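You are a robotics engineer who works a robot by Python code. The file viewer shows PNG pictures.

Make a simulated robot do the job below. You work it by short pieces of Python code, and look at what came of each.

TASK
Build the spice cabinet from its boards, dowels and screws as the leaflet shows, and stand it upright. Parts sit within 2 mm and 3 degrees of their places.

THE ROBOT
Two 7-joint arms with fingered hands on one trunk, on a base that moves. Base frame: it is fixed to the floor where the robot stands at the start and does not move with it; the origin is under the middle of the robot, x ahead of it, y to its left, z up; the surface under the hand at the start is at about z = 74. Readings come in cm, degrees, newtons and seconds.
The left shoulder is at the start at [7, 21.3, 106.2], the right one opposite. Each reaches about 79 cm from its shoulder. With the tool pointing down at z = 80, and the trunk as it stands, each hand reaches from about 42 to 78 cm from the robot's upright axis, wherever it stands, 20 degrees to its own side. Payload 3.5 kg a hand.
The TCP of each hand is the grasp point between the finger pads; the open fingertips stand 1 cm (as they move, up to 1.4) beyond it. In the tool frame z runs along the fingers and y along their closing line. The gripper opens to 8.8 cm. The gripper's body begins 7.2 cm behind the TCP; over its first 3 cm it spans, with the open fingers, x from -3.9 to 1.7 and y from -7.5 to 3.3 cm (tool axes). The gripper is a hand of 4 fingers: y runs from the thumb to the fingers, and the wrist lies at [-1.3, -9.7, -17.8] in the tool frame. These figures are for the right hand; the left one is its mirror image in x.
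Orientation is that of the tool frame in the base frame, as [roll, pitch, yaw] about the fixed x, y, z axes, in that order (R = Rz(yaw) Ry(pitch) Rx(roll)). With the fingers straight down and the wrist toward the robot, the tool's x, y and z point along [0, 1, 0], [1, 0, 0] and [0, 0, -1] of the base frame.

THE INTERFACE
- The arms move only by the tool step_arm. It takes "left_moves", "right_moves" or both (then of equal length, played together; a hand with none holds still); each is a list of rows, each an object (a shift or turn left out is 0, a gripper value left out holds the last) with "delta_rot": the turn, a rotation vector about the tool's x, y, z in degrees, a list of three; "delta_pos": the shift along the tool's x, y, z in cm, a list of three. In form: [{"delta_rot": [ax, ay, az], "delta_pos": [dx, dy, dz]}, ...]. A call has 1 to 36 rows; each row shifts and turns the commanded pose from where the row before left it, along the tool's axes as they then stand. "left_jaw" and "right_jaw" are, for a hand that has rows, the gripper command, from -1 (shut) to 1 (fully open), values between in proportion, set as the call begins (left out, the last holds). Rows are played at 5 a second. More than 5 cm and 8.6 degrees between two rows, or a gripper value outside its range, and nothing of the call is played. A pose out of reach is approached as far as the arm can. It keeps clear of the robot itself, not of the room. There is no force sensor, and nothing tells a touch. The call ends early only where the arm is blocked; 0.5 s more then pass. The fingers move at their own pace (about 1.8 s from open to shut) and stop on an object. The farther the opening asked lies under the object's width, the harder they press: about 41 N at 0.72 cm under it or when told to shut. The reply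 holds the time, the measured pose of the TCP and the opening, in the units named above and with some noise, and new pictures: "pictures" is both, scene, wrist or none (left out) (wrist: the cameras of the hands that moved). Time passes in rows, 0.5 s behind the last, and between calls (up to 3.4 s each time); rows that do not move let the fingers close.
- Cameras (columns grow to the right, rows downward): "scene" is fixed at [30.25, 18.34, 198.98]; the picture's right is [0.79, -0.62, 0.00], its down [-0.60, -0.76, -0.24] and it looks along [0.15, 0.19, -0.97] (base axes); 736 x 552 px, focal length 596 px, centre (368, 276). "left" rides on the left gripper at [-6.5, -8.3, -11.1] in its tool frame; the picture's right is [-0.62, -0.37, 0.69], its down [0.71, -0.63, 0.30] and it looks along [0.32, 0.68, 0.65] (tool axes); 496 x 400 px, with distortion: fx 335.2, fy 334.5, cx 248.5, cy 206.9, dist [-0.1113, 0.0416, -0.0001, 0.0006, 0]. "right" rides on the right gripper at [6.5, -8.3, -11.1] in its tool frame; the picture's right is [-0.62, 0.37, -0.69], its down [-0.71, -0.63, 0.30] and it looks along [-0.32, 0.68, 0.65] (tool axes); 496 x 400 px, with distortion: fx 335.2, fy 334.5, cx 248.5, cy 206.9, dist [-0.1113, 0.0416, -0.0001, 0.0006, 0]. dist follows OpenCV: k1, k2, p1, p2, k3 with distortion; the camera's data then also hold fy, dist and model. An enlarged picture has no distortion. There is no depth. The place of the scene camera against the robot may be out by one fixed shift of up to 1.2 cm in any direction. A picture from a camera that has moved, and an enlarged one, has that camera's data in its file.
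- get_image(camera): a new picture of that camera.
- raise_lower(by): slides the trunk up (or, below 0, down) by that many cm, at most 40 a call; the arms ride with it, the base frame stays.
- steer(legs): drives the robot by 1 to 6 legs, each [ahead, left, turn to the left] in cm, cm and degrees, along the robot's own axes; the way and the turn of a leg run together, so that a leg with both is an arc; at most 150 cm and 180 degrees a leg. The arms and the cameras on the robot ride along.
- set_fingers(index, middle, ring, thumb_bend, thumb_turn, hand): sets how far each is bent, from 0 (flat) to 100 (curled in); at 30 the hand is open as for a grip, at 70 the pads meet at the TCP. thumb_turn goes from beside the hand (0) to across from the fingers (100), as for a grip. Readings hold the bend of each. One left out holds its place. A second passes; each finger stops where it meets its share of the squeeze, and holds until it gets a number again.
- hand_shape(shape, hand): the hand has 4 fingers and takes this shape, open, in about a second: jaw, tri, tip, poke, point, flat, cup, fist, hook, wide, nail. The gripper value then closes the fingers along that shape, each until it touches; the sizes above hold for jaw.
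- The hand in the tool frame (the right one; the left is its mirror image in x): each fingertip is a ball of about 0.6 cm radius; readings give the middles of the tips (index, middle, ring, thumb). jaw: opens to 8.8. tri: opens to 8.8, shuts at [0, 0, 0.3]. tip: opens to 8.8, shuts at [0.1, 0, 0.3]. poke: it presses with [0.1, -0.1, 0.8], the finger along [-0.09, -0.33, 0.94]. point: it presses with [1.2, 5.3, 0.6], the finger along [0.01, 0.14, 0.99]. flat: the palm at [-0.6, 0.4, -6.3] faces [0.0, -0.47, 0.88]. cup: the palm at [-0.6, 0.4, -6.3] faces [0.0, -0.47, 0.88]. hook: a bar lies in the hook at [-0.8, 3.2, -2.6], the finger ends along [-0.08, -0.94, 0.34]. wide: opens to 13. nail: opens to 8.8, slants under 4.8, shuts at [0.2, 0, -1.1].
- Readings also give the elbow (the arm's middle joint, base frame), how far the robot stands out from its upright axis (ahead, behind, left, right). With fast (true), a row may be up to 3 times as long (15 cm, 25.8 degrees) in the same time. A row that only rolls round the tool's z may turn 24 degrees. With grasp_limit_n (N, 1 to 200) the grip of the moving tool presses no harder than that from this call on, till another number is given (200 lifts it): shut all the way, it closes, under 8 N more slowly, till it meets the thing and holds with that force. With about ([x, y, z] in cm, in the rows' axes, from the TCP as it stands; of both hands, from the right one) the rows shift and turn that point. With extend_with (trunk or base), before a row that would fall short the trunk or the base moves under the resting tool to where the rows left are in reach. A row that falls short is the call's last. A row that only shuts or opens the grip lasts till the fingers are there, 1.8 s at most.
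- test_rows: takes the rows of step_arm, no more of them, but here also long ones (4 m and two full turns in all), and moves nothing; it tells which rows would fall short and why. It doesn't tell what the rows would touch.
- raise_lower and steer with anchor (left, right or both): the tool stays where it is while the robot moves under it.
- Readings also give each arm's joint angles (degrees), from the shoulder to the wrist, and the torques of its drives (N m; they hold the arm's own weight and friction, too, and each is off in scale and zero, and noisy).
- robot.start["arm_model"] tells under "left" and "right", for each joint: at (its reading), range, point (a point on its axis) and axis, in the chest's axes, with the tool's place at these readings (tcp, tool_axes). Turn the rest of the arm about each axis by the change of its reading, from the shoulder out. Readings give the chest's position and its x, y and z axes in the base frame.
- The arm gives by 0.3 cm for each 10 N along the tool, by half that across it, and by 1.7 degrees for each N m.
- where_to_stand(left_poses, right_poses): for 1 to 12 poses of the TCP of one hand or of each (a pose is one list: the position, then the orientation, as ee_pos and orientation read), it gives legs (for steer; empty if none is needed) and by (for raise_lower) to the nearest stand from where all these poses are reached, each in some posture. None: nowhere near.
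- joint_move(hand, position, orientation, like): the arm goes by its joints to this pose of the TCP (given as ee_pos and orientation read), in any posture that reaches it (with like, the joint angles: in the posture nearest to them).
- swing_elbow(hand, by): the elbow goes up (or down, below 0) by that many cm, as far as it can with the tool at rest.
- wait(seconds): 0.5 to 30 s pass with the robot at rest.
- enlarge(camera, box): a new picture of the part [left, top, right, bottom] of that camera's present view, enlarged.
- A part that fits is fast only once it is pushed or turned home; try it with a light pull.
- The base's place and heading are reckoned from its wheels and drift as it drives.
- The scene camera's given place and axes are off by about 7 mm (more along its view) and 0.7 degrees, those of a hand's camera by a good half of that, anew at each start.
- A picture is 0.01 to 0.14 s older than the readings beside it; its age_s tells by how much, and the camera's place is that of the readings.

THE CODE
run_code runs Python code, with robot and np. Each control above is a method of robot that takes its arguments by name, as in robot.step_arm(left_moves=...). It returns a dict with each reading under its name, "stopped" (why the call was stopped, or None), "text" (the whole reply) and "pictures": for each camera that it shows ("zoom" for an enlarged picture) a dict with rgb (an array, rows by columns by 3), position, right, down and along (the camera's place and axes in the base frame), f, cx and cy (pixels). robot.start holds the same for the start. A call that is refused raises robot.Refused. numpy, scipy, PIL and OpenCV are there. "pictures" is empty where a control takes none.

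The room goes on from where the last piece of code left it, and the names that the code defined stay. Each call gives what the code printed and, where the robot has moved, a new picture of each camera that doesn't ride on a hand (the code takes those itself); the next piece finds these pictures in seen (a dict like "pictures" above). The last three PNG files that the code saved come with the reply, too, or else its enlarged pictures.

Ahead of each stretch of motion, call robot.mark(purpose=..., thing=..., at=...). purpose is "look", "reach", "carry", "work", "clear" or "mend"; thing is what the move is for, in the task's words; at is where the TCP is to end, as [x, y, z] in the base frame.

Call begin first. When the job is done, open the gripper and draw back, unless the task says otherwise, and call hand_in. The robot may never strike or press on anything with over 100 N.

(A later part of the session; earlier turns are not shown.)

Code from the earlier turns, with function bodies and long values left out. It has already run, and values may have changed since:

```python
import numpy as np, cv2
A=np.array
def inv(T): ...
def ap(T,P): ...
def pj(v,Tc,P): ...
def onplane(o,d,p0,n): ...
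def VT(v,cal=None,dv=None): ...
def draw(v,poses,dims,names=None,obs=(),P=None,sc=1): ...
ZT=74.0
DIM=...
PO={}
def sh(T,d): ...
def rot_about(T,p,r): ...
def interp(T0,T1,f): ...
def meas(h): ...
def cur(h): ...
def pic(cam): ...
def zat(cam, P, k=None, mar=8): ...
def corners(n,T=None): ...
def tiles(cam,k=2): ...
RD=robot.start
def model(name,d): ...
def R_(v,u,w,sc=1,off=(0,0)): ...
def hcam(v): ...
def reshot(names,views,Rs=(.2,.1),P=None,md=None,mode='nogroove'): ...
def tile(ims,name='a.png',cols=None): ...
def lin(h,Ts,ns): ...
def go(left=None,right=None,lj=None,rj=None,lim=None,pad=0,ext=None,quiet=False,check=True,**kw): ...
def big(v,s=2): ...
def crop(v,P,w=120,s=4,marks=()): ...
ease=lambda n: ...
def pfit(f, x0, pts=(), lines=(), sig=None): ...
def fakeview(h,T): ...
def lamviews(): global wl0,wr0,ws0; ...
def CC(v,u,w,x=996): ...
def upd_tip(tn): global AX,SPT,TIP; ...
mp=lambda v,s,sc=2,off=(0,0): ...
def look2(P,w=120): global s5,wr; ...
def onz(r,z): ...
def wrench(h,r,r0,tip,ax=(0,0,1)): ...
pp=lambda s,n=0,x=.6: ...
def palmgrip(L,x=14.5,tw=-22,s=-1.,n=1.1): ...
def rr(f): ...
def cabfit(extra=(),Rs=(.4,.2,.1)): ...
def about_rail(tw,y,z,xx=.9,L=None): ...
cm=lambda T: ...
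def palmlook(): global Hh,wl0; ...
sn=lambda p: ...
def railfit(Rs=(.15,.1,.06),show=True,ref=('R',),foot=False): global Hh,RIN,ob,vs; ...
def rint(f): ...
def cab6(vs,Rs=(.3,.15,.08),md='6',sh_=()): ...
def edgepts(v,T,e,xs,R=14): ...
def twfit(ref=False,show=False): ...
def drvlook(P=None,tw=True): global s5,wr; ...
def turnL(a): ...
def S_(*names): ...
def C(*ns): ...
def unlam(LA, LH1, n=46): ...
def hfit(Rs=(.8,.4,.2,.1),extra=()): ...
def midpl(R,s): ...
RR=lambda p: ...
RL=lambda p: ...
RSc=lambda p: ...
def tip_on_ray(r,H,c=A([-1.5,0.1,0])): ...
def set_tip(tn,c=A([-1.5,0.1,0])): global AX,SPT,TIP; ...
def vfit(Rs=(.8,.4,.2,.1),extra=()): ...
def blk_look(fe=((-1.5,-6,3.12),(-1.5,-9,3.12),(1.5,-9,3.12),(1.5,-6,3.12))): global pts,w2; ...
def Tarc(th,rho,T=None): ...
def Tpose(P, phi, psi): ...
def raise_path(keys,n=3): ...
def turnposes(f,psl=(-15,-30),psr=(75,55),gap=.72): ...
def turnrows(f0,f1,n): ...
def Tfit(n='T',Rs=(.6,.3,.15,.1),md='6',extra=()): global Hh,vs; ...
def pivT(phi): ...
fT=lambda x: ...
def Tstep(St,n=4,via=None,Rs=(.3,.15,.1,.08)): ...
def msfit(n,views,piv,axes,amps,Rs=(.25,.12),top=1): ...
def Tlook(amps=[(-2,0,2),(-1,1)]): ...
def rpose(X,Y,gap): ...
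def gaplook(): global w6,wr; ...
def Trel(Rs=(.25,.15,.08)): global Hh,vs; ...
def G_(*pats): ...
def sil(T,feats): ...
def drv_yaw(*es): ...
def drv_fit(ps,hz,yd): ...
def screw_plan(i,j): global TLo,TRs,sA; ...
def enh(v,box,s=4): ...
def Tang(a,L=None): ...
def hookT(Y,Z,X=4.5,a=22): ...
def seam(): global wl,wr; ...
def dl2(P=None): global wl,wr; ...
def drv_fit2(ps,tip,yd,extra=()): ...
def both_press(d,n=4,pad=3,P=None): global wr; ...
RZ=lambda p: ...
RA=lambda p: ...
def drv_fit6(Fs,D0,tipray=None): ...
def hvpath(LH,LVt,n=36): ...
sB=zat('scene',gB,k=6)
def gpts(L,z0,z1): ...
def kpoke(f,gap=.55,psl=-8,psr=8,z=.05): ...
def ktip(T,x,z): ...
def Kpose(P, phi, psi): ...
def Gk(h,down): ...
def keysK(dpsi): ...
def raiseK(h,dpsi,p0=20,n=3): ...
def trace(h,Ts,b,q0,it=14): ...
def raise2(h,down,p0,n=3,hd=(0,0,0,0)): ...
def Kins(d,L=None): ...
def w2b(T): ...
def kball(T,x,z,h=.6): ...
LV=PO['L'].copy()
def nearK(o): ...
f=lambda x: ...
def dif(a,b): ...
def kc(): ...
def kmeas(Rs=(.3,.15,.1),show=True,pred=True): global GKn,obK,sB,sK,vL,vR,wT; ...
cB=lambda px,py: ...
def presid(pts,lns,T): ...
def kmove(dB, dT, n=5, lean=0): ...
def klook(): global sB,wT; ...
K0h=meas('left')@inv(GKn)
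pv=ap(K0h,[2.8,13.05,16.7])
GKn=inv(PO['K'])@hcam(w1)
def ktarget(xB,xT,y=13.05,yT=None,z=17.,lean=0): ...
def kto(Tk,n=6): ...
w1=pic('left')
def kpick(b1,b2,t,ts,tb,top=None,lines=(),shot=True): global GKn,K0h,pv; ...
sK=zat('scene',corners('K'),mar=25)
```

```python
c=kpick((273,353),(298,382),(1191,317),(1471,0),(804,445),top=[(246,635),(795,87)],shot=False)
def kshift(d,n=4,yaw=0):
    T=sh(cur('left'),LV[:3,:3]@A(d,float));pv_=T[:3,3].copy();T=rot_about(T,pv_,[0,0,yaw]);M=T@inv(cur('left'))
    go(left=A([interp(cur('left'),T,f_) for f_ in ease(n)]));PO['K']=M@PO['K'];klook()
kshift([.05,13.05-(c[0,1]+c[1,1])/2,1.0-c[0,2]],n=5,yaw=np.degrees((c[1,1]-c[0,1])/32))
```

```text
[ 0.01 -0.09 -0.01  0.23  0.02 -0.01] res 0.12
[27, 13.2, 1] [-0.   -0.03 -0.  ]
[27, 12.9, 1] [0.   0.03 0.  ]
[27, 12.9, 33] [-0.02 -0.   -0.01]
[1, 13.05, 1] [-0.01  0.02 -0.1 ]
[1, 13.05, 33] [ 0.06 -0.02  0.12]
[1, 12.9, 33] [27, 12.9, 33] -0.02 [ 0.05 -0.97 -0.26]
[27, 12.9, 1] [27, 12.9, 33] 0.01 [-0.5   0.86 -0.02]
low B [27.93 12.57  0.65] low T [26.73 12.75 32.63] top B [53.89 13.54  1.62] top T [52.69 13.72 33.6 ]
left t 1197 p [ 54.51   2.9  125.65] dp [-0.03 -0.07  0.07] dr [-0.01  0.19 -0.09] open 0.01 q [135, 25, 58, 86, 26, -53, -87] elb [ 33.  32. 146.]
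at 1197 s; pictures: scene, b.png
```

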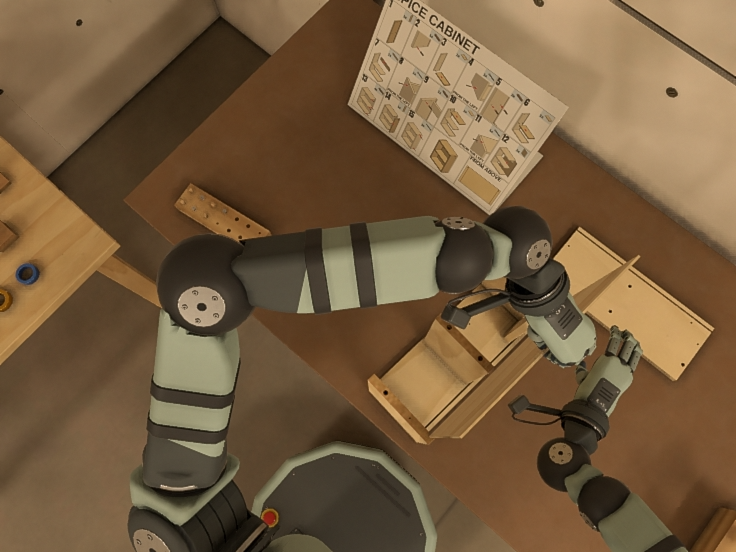

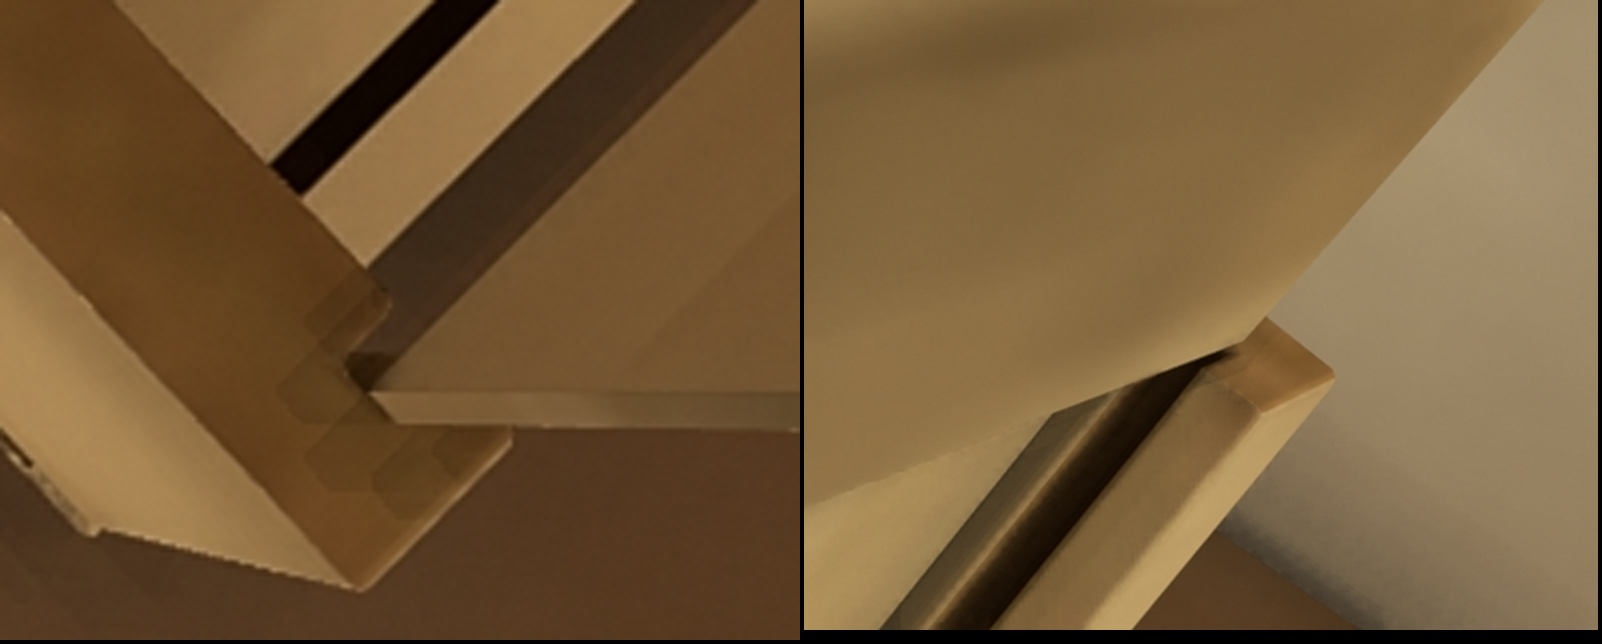

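```python
c=kpick((369,392),(396,422),(1248,340),(1545,0),(804,508))
for nm,P in(('groove T',[[26.5,12.85,33.1],[26.5,13.25,33.1],[26.5,12.85,32.5],[26.5,13.25,32.5]]),):
    print((pj(wT,VT(wT),ap(LV,P))+.5)*1.6-.5+[804,0])
x0_,y0_,s_,_=sB['crop'];print((pj(sB,VT(sB),ap(LV,[[26.5,12.85,.9],[26.5,13.25,.9],[26.5,12.85,1.5],[26.5,13.25,1.5]]))-[x0_,y0_]+.5)*4-.5)
```

```text
edges 379 med 0.013 p90 0.050 | pts 2 med 0.010 max 0.014
[-0.    0.15  0.02 -0.66  0.18 -0.04] res 0.02
[27, 13.2, 1] [-0.   -0.02 -0.  ]
[27, 12.9, 1] [0.   0.02 0.  ]
[27, 12.9, 33] [ 0. -0. -0.]
[1, 12.9, 33] [27, 12.9, 33] -0.01 [ 0.03 -0.97 -0.24]
[27, 12.9, 1] [27, 12.9, 33] 0.0 [-0.47  0.88 -0.02]
low B [28.02 13.17  0.93] low T [26.76 13.21 32.91] top B [53.99 13.83  1.96] top T [52.73 13.87 33.93]
[[1200.02958194  320.57286919]
 [1233.74787268  347.1406451 ]
 [1164.4696902   334.24965564]
 [1199.36994443  361.63298009]]
[[324.66583187 371.9209182 ]
 [367.29974289 417.7176111 ]
 [389.40457058 307.64018799]
 [432.0466983  353.33587053]]
at 1197 s; pictures: 3655_zoom.png, 3656_zoom.png, 3657_zoom.png
```

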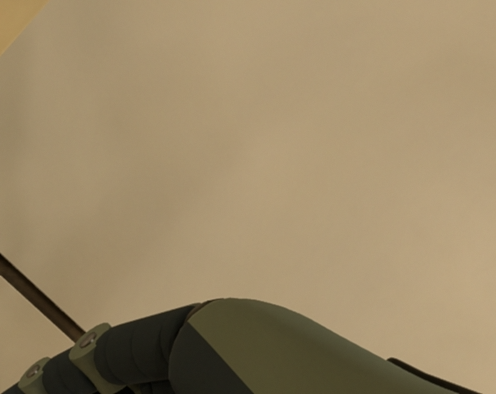

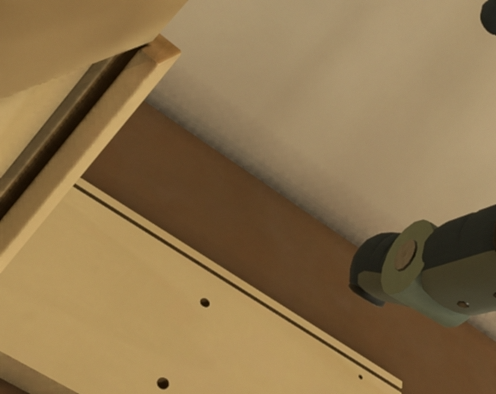

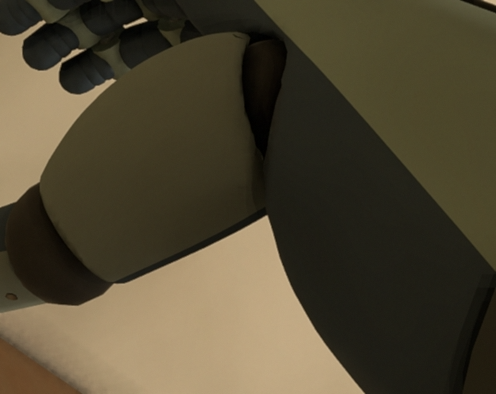

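```python
T0=cur('left');Ta=sh(T0,LV[:3,:3]@[-.08,-.13,.03]);Tb=sh(Ta,[0,0,-.65])
go(left=A(list(lin('left',[Ta,Ta],[2,1]))+[interp(Ta,Tb,f_) for f_ in(.25,.5,.75,1)]));PO['K']=Tb@inv(T0)@PO['K'];klook();print(RD['left_fingertips'])
```

```text
left t 1199 p [ 54.3    3.01 125.18] dp [-0.29 -0.09  0.33] dr [-0.01  0.09 -0.09] open 0.01 q [135, 25, 57, 87, 26, -53, -88] elb [ 33.  32. 146.]
[[-0.26, 0.61, 0.24], [0.98, 0.75, 0.32], [2.34, 1.8, 0.21], [0.28, -0.33, 0.26]]
at 1199 s; pictures: scene, b.png
```

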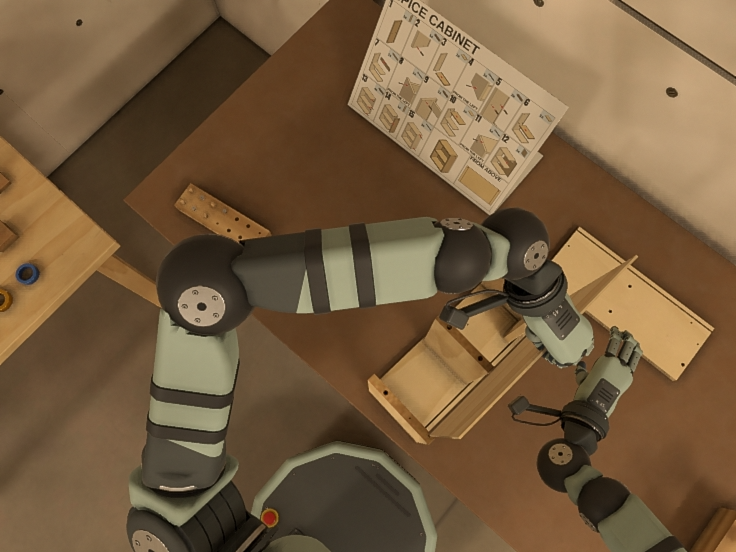

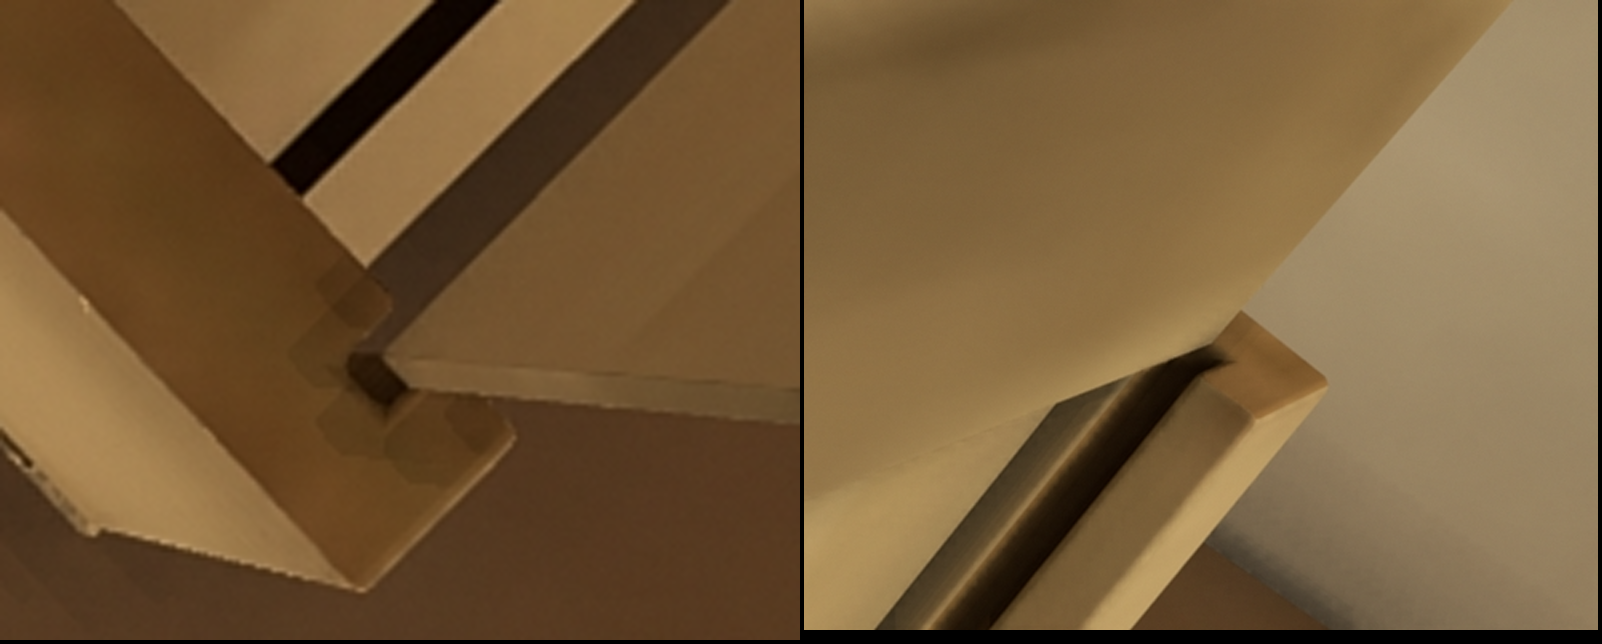

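```python
sK=zat('scene',corners('K'),mar=25)
c=kpick((386,357),(412,387),(1214,344),(1512,0),(804,497))
wz=zat('right',ap(LV,[26.5,13.05,32.9]),k=6)
P=ap(LV,[[26.5,12.85,33.1],[26.5,13.25,33.1],[26.5,12.85,32.5],[26.5,13.25,32.5]])
tile([crop(wz,P.mean(0),w=100,s=5,marks=P),big(sK,1.2)],'a.png')
```

```text
edges 371 med 0.012 p90 0.058 | pts 2 med 0.005 max 0.018
[ 0.12  0.09  0.32 -0.16 -0.29  0.44] res 0.03
[27, 13.2, 1] [-0.   -0.02 -0.01]
[27, 12.9, 1] [0.   0.02 0.01]
[27, 12.9, 33] [ 0.   -0.01 -0.  ]
[1, 12.9, 33] [27, 12.9, 33] -0.0 [ 0.03 -0.97 -0.25]
[27, 12.9, 1] [27, 12.9, 33] 0.02 [-0.47  0.88 -0.01]
low B [27.52 13.12  1.19] low T [26.43 12.92 33.18] top B [53.5  13.71  2.09] top T [52.4  13.51 34.07]
at 1199 s; pictures: a.png
```

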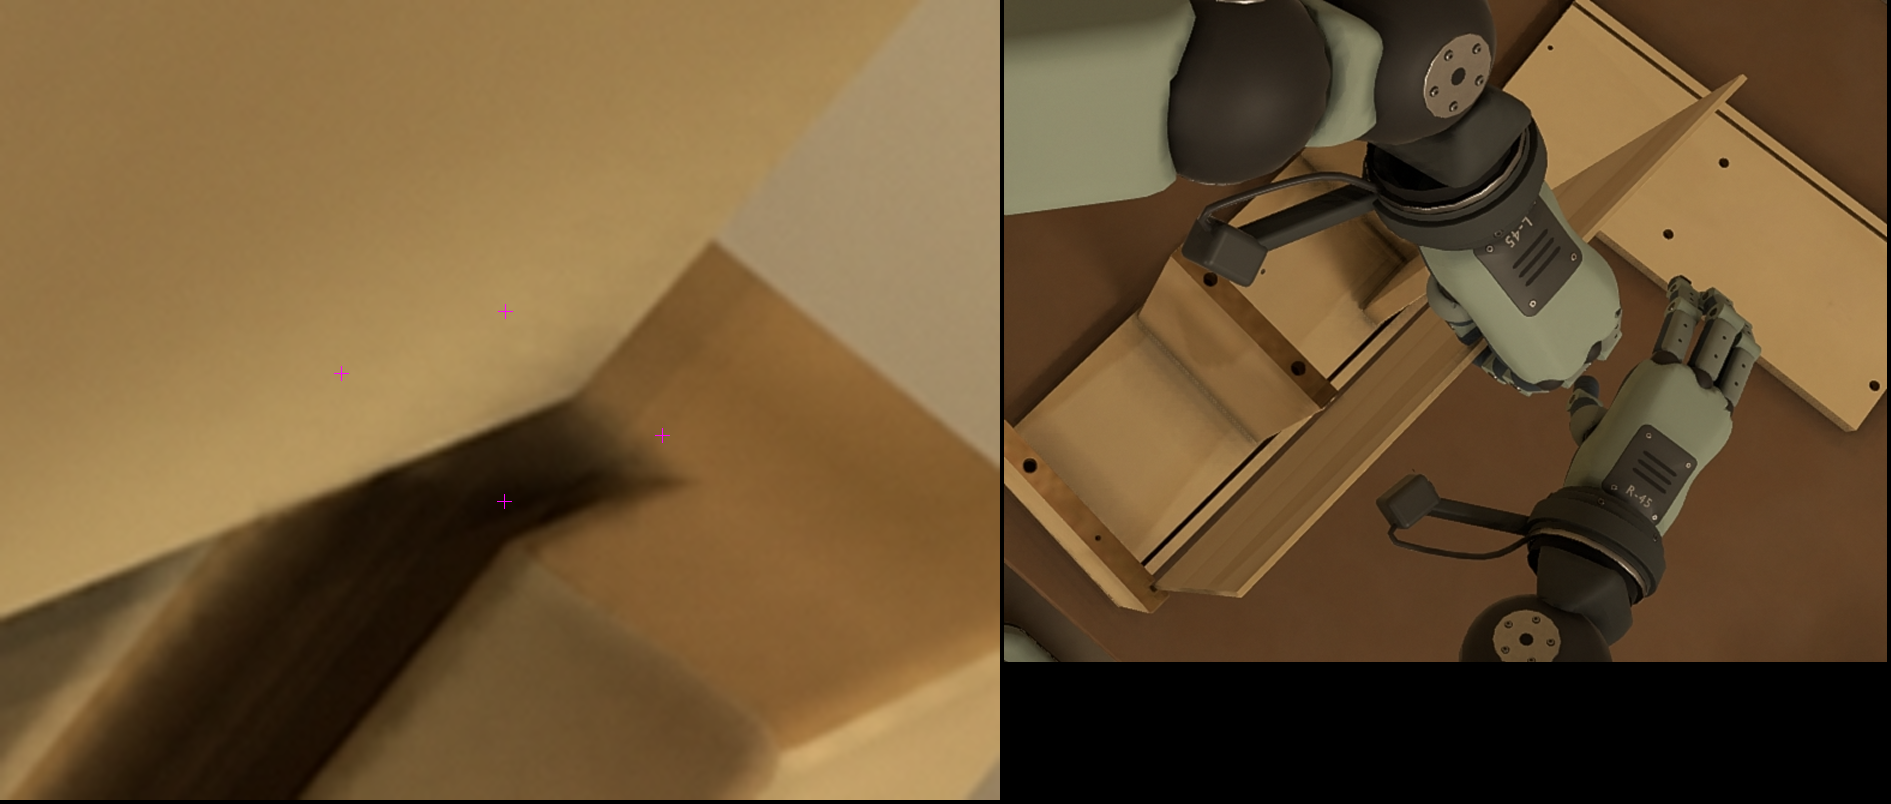

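```python
T0=cur('left');Ta=sh(T0,[0,0,.52]);Tb=sh(Ta,LV[:3,:3]@[0,.08,-.15])
go(left=A(list(lin('left',[Ta,Tb,Tb],[4,3,3]))));PO['K']=sh(PO['K'],LV[:3,:3]@[.3,.1,-.3]);klook()
```

```text
left t 1201 p [ 54.42   2.99 125.49] dp [-0.01 -0.04  0.12] dr [-0.11  0.19  0.  ] open 0.01 q [135, 25, 57, 87, 26, -53, -87] elb [ 33.  32. 146.]
at 1201 s; pictures: scene, b.png
```

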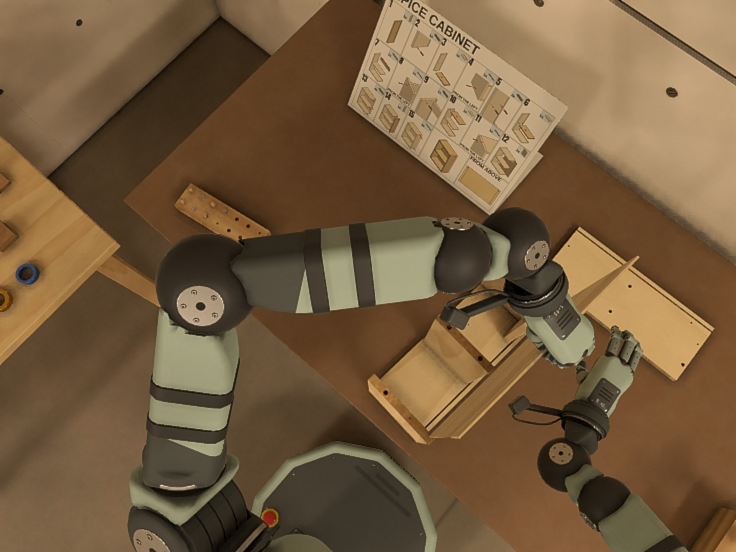

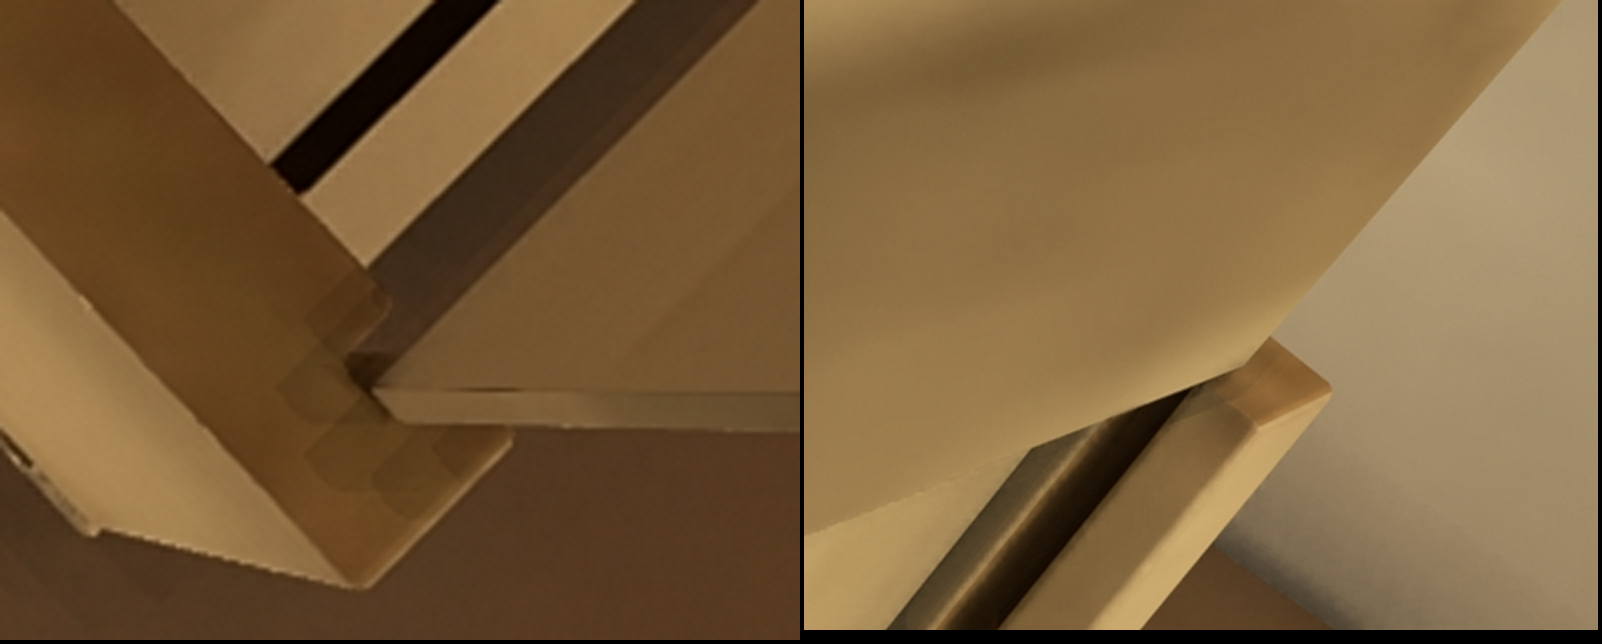

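```python
c=kpick((371,390),(398,421),(1244,366),(1562,0),(804,534))
wz=zat('right',ap(LV,[26.5,13.05,32.9]),k=6)
P=ap(LV,[[26.5,12.85,33.1],[26.5,13.25,33.1],[26.5,12.85,32.5],[26.5,13.25,32.5],[26.5,14,32.5],[26.5,14,34]])
tile([crop(wz,P[:4].mean(0),w=130,s=4,marks=P),big(draw(wT,PO,DIM,['K','T','Ra']),2)],'a.png')
```

```text
edges 206 med 0.014 p90 0.067 | pts 0 med 0.000 max 0.000
[ 0.07 -0.07  0.08 -0.13  0.06 -0.55] res 0.02
[27, 13.2, 1] [-0.   -0.02 -0.  ]
[27, 12.9, 1] [0.   0.02 0.  ]
[27, 12.9, 33] [ 0. -0.  0.]
[1, 12.9, 33] [27, 12.9, 33] 0.0 [ 0.03 -0.97 -0.24]
[27, 12.9, 1] [27, 12.9, 33] 0.01 [-0.46  0.89 -0.02]
low B [27.91 13.18  0.95] low T [26.79 13.28 32.93] top B [53.89 13.72  1.86] top T [52.77 13.83 33.84]
picture scaled by 0.9804
at 1201 s; pictures: a.png
```

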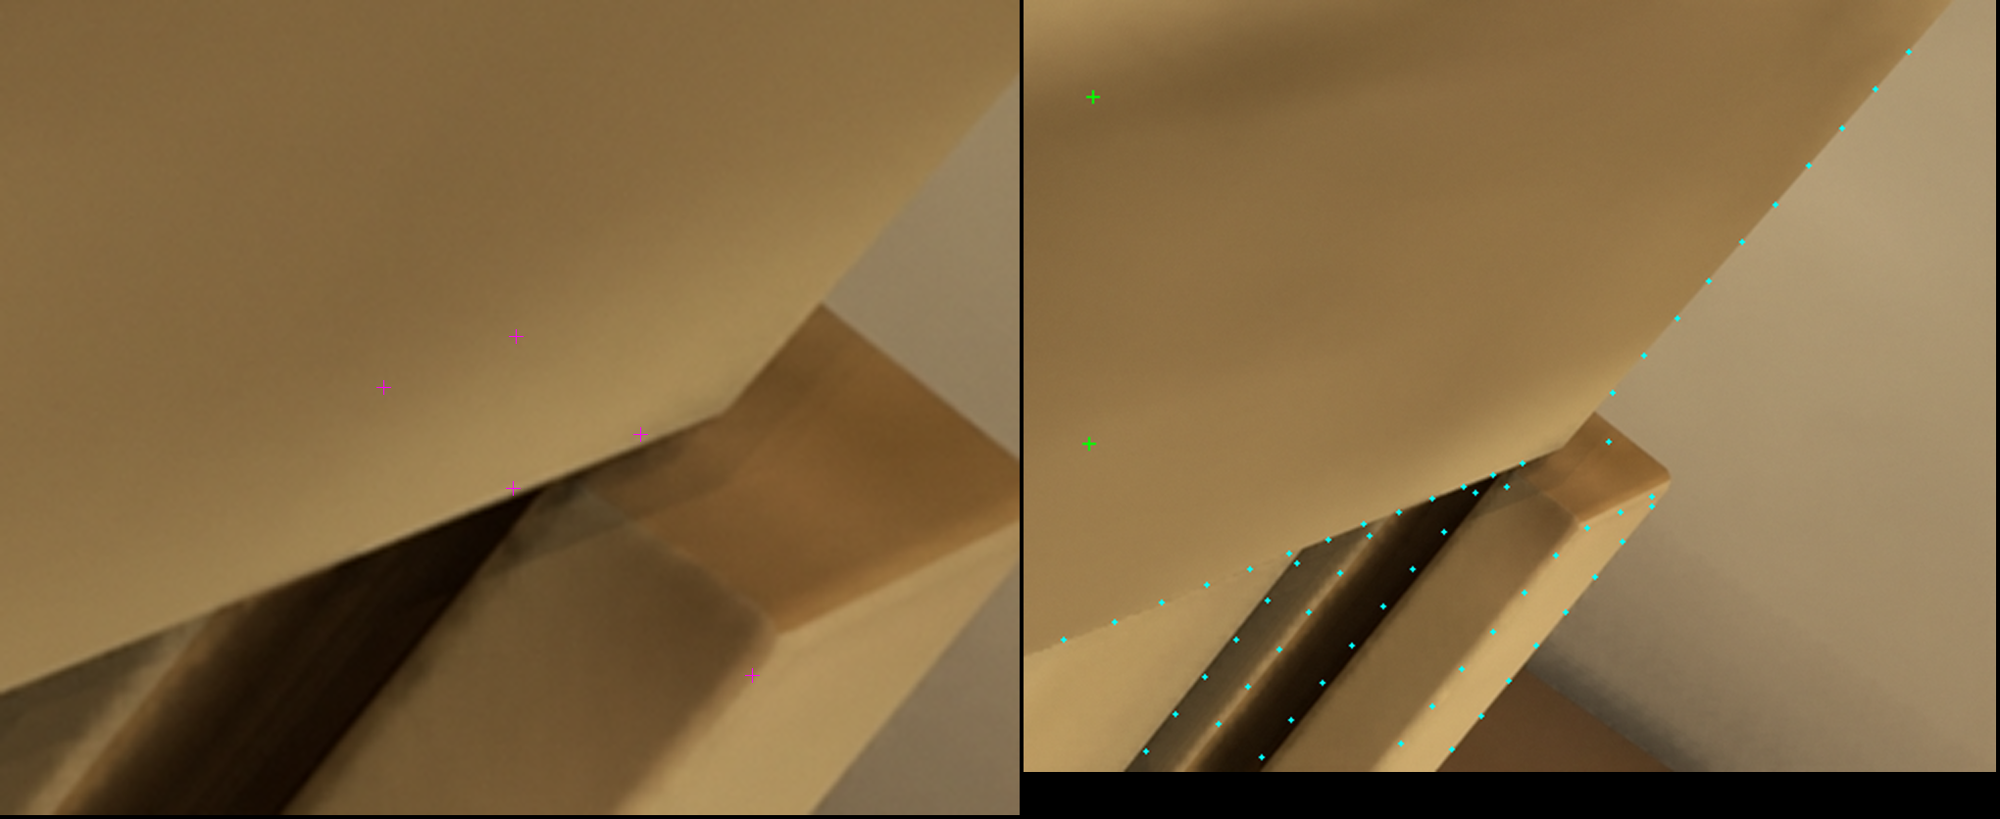

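```python
def kstep(d,n=3,pad=2):
    T0=cur('left');Ta=sh(T0,LV[:3,:3]@A(d,float));go(left=A(list(lin('left',[Ta],[n]))+[Ta]*pad));PO['K']=Ta@inv(T0)@PO['K'];klook()
kstep([-.06,-.12,-.05])
```

```text
left t 1202 p [ 54.22   3.02 125.48] dp [-0.17 -0.14  0.17] dr [-0.11  0.19  0.  ] open 0.01 q [135, 26, 57, 87, 26, -53, -87] elb [ 33.  32. 146.]
at 1202 s; pictures: scene, b.png
```

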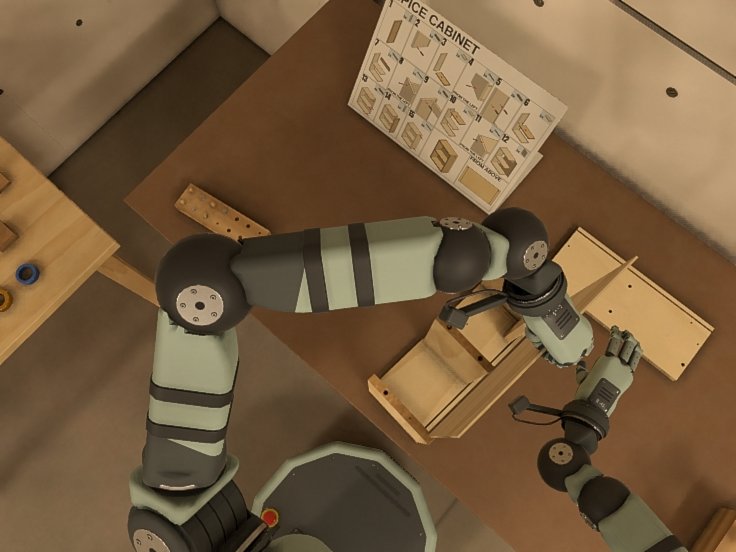

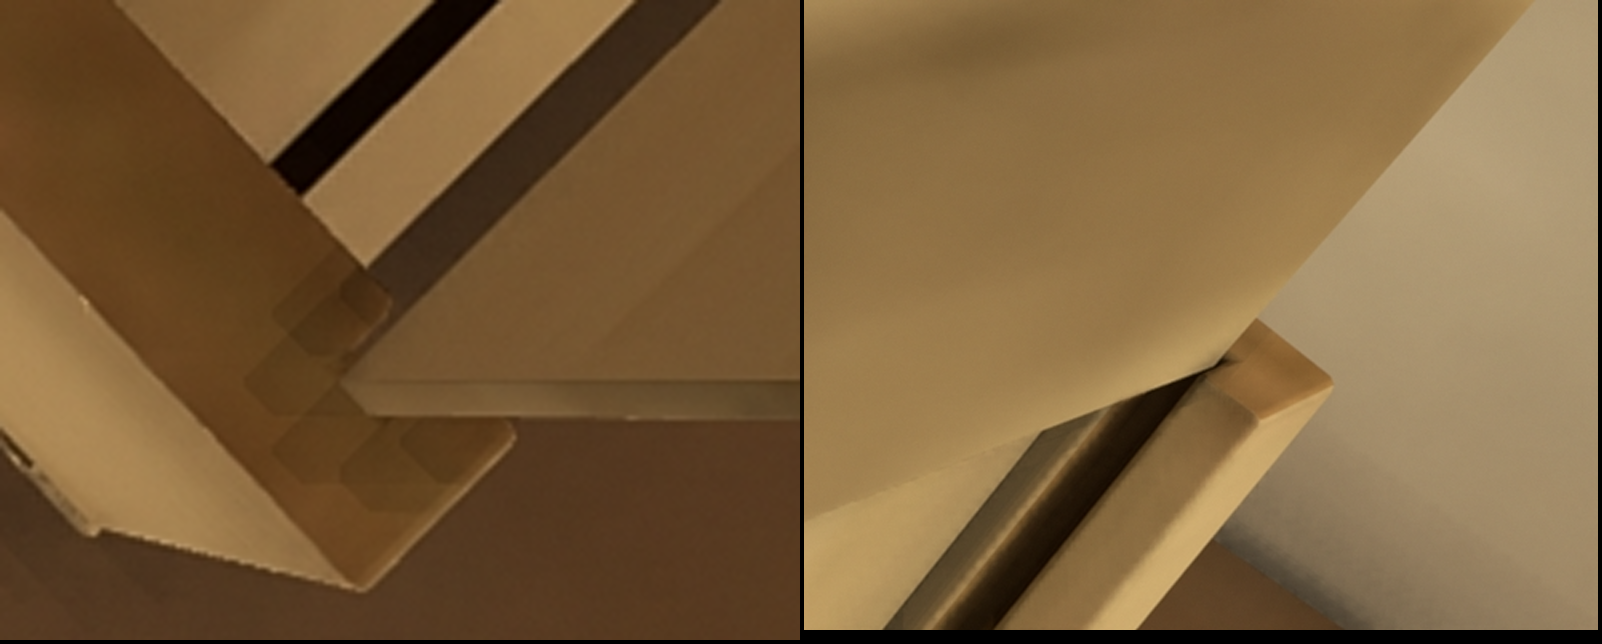

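```python
kstep([-.6,0,0],n=6,pad=0)
```

```text
left t 1204 p [ 54.46   3.09 124.76] dp [ 0.07 -0.06  0.05] dr [-0.11  0.19  0.  ] open 0.01 q [135, 26, 57, 88, 26, -52, -88] elb [ 33.  32. 146.]
at 1204 s; pictures: scene, b.png
```

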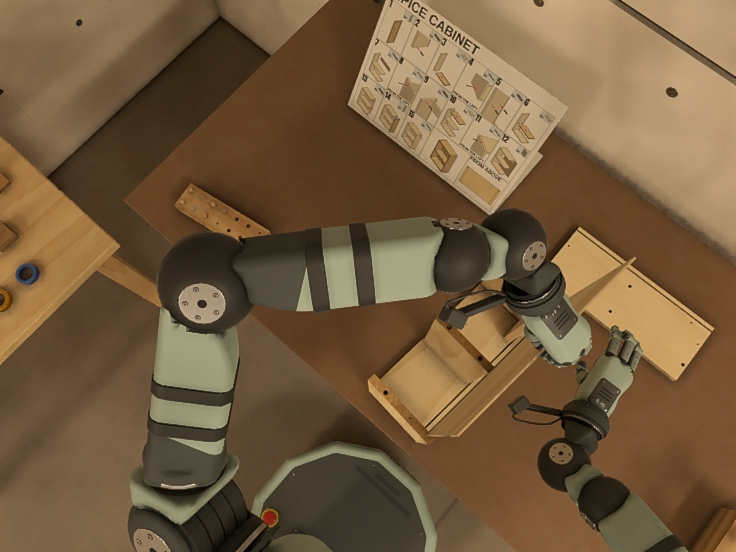

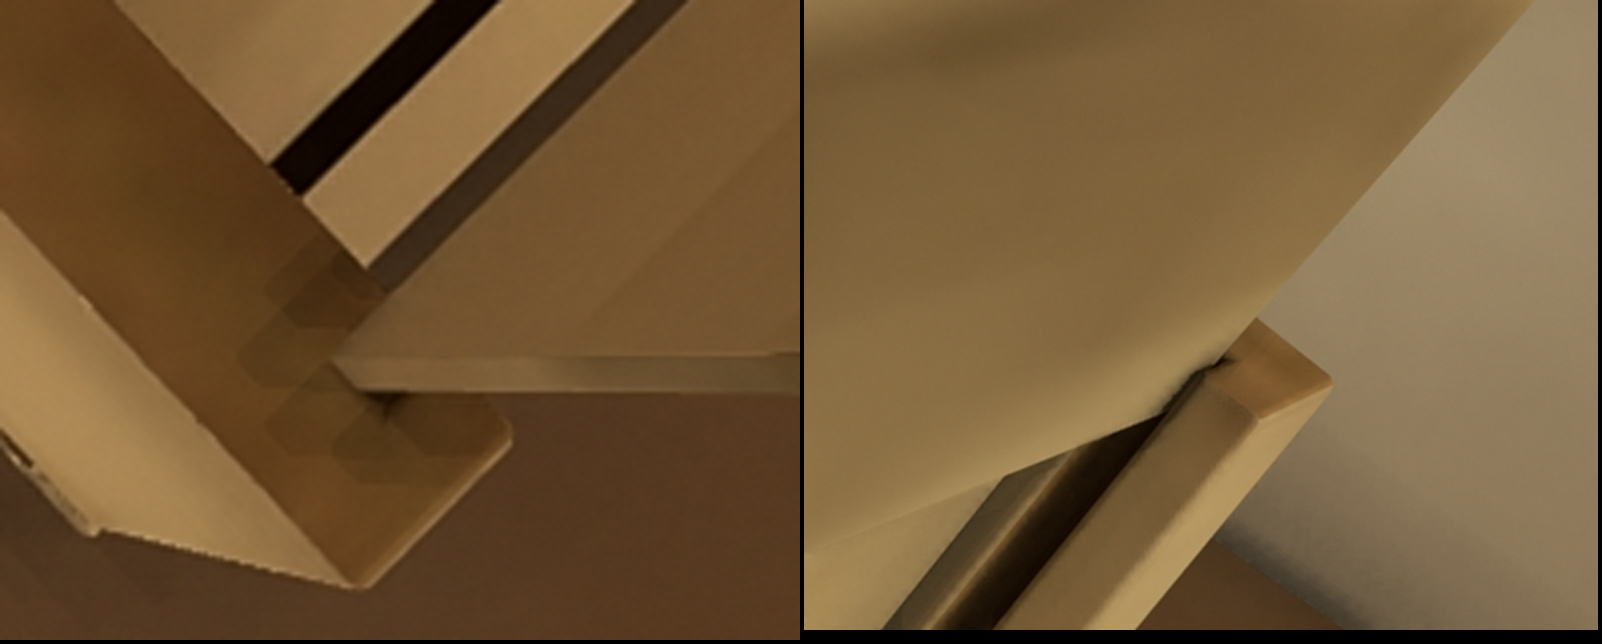

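```python
def bcorner(b1,b2,X):
    x0_,y0_,s_,_=sB['crop'];o=[]
    for p in(b1,b2):
        c_,d_=R_(sB,x0_*s_+p[0],y0_*s_+p[1],4);o.append(ap(inv(LV),onz(c_,d_,ZT+X)))
    return np.mean(o,0)
print(bcorner((330,360),(358,389),27.1).round(2),'groove',bcorner((337,365),(384,416),26.5).round(2),model('S',DIM)['hi'],model('Ra',DIM)['hi'])
kstep([-.15,.13,.08])
```

```text
Traceback (most recent call last):
  File "code636", line 6, in <module>
    print(bcorner((330,360),(358,389),27.1).round(2),'groove',bcorner((337,365),(384,416),26.5).round(2),model('S',DIM)['hi'],model('Ra',DIM)['hi'])
          ~~~~~~~^^^^^^^^^^^^^^^^^^^^^^^^^^
  File "code636", line 4, in bcorner
    c_,d_=R_(sB,x0_*s_+p[0],y0_*s_+p[1],4);o.append(ap(inv(LV),onz(c_,d_,ZT+X)))
                                                               ~~~^^^^^^^^^^^^
TypeError: onz() takes 2 positional arguments but 3 were given
at 1204 s; pictures: none, as the robot has not moved
```

```python
def bcorner(b1,b2,X):
    x0_,y0_,s_,_=sB['crop'];o=[]
    for p in(b1,b2):
        c_,d_=R_(sB,x0_*s_+p[0],y0_*s_+p[1],4);o.append(ap(inv(LV),onplane(c_,d_,[0,0,ZT+X],[0,0,1])))
    return np.mean(o,0)
print(bcorner((330,360),(358,389),27.1).round(2),'groove',bcorner((337,365),(384,416),26.5).round(2),model('S',DIM)['hi'],model('Ra',DIM)['hi'])
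kstep([-.12,.12,.08])
```

```text
[27.1  12.91  0.95] groove [26.5  13.1   0.99] [26.5  12.63 16.5 ] [26.5        12.62224734 32.29281484]
left t 1205 p [ 54.39   3.02 124.65] dp [-0.07 -0.02  0.06] dr [-0.11  0.19  0.  ] open 0.01 q [134, 26, 57, 88, 25, -52, -87] elb [ 33.  32. 146.]
at 1205 s; pictures: scene, b.png
```

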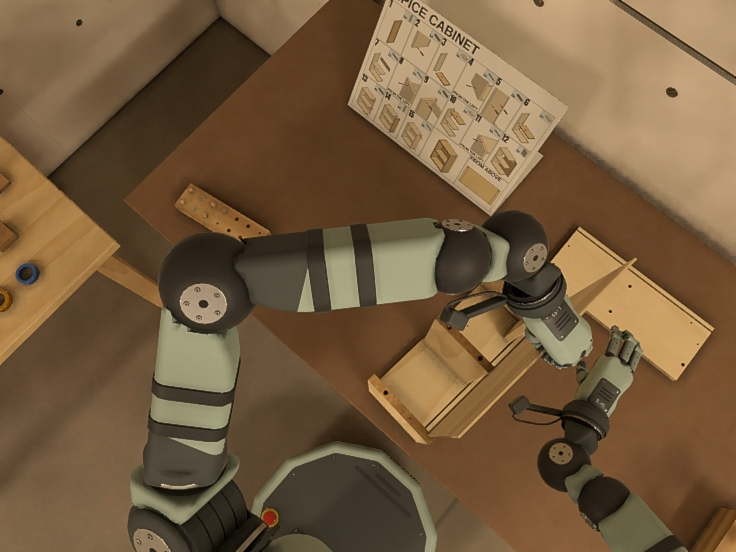

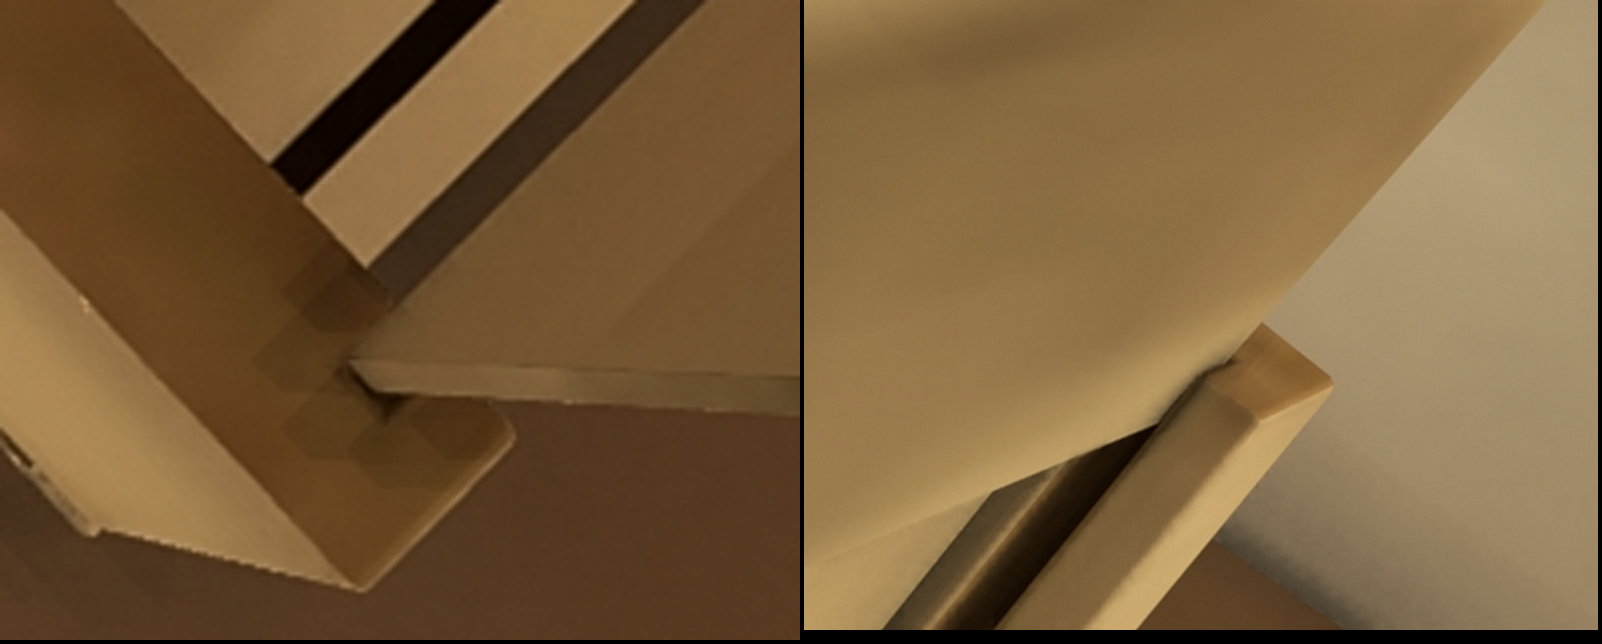

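```python
print(bcorner((349,359),(376,391),26.95).round(2))
T0=cur('left');Ta=sh(T0,LV[:3,:3]@[-.1,.06,0]);Tb=sh(Ta,[0,0,-.8])
go(left=A(list(lin('left',[Ta,Tb],[3,7]))));PO['K']=Tb@inv(T0)@PO['K'];klook()
```

```text
[26.95 13.01  1.04]
left t 1207 p [ 54.43   3.   123.87] dp [-0.02  0.03  0.18] dr [-0.11  0.19  0.  ] open 0.01 q [134, 26, 57, 88, 25, -51, -88] elb [ 33.  32. 146.]
at 1207 s; pictures: scene, b.png
```

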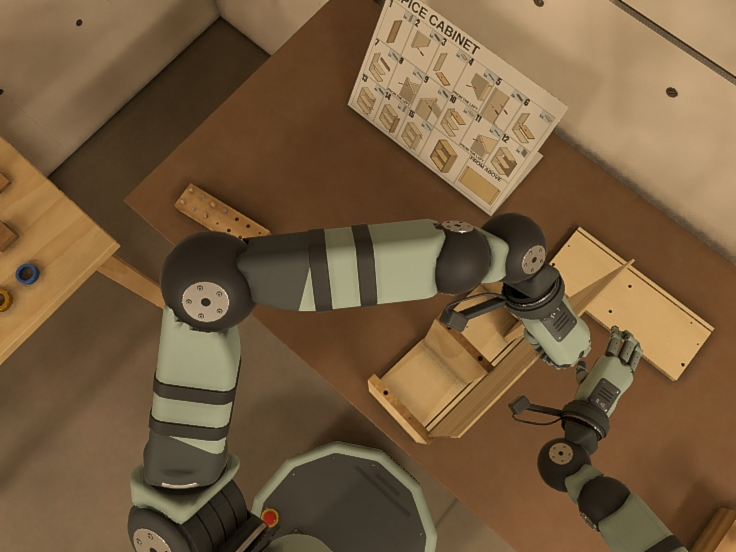

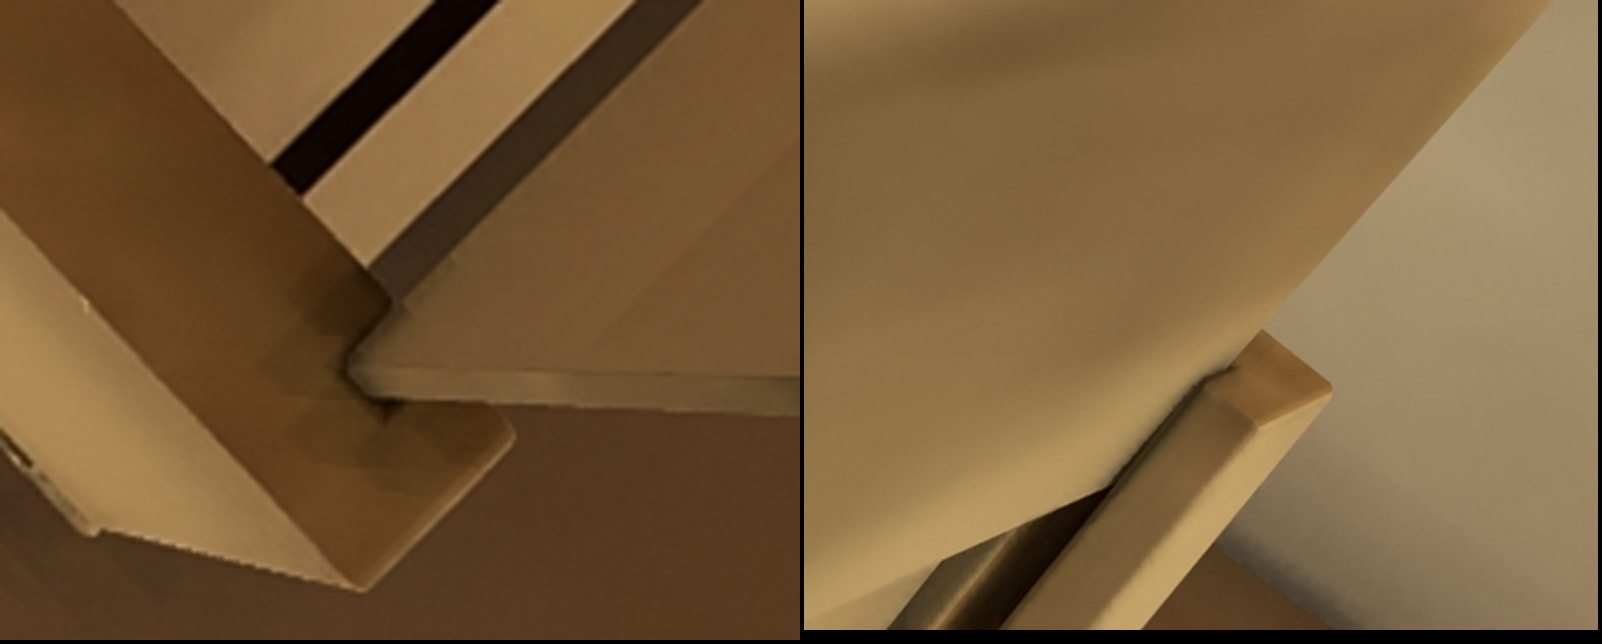

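```python
vL=tiles('left');sK=zat('scene',corners('K'),mar=25);PO['K']=ktarget(26.15,25.05,y=13.08,z=17.03,lean=1.4)
reshot(['T','Ra','S','L'],vL,mode='sil',Rs=(.3,.2,.1));w1=pic('left');Hh=hcam(w1);print((LV[:3,:3].T@(Hh[:3,3]-meas('left')[:3,3])).round(2),ap(inv(LV),ap(Hh,A(RD['left_fingertips']))).round(2));kc()
tile([big(draw(w1,PO,DIM,['K','S','Ra'])),draw(sK,PO,DIM,['K'],sc=1.3)],'a.png')
```

```text
edges 256 med 0.023 p90 0.075 | pts 1 med 0.009 max 0.026
[ 0.1   0.01 -0.16] [[49.78 14.33 16.83]
 [49.73 14.4  18.08]
 [49.92 15.36 19.49]
 [49.72 13.36 17.31]]
low B [26.15 13.09  1.04] low T [25.05 13.07 33.02] top B [52.13 13.72  1.93] top T [51.03 13.71 33.91]
at 1207 s; pictures: a.png
```

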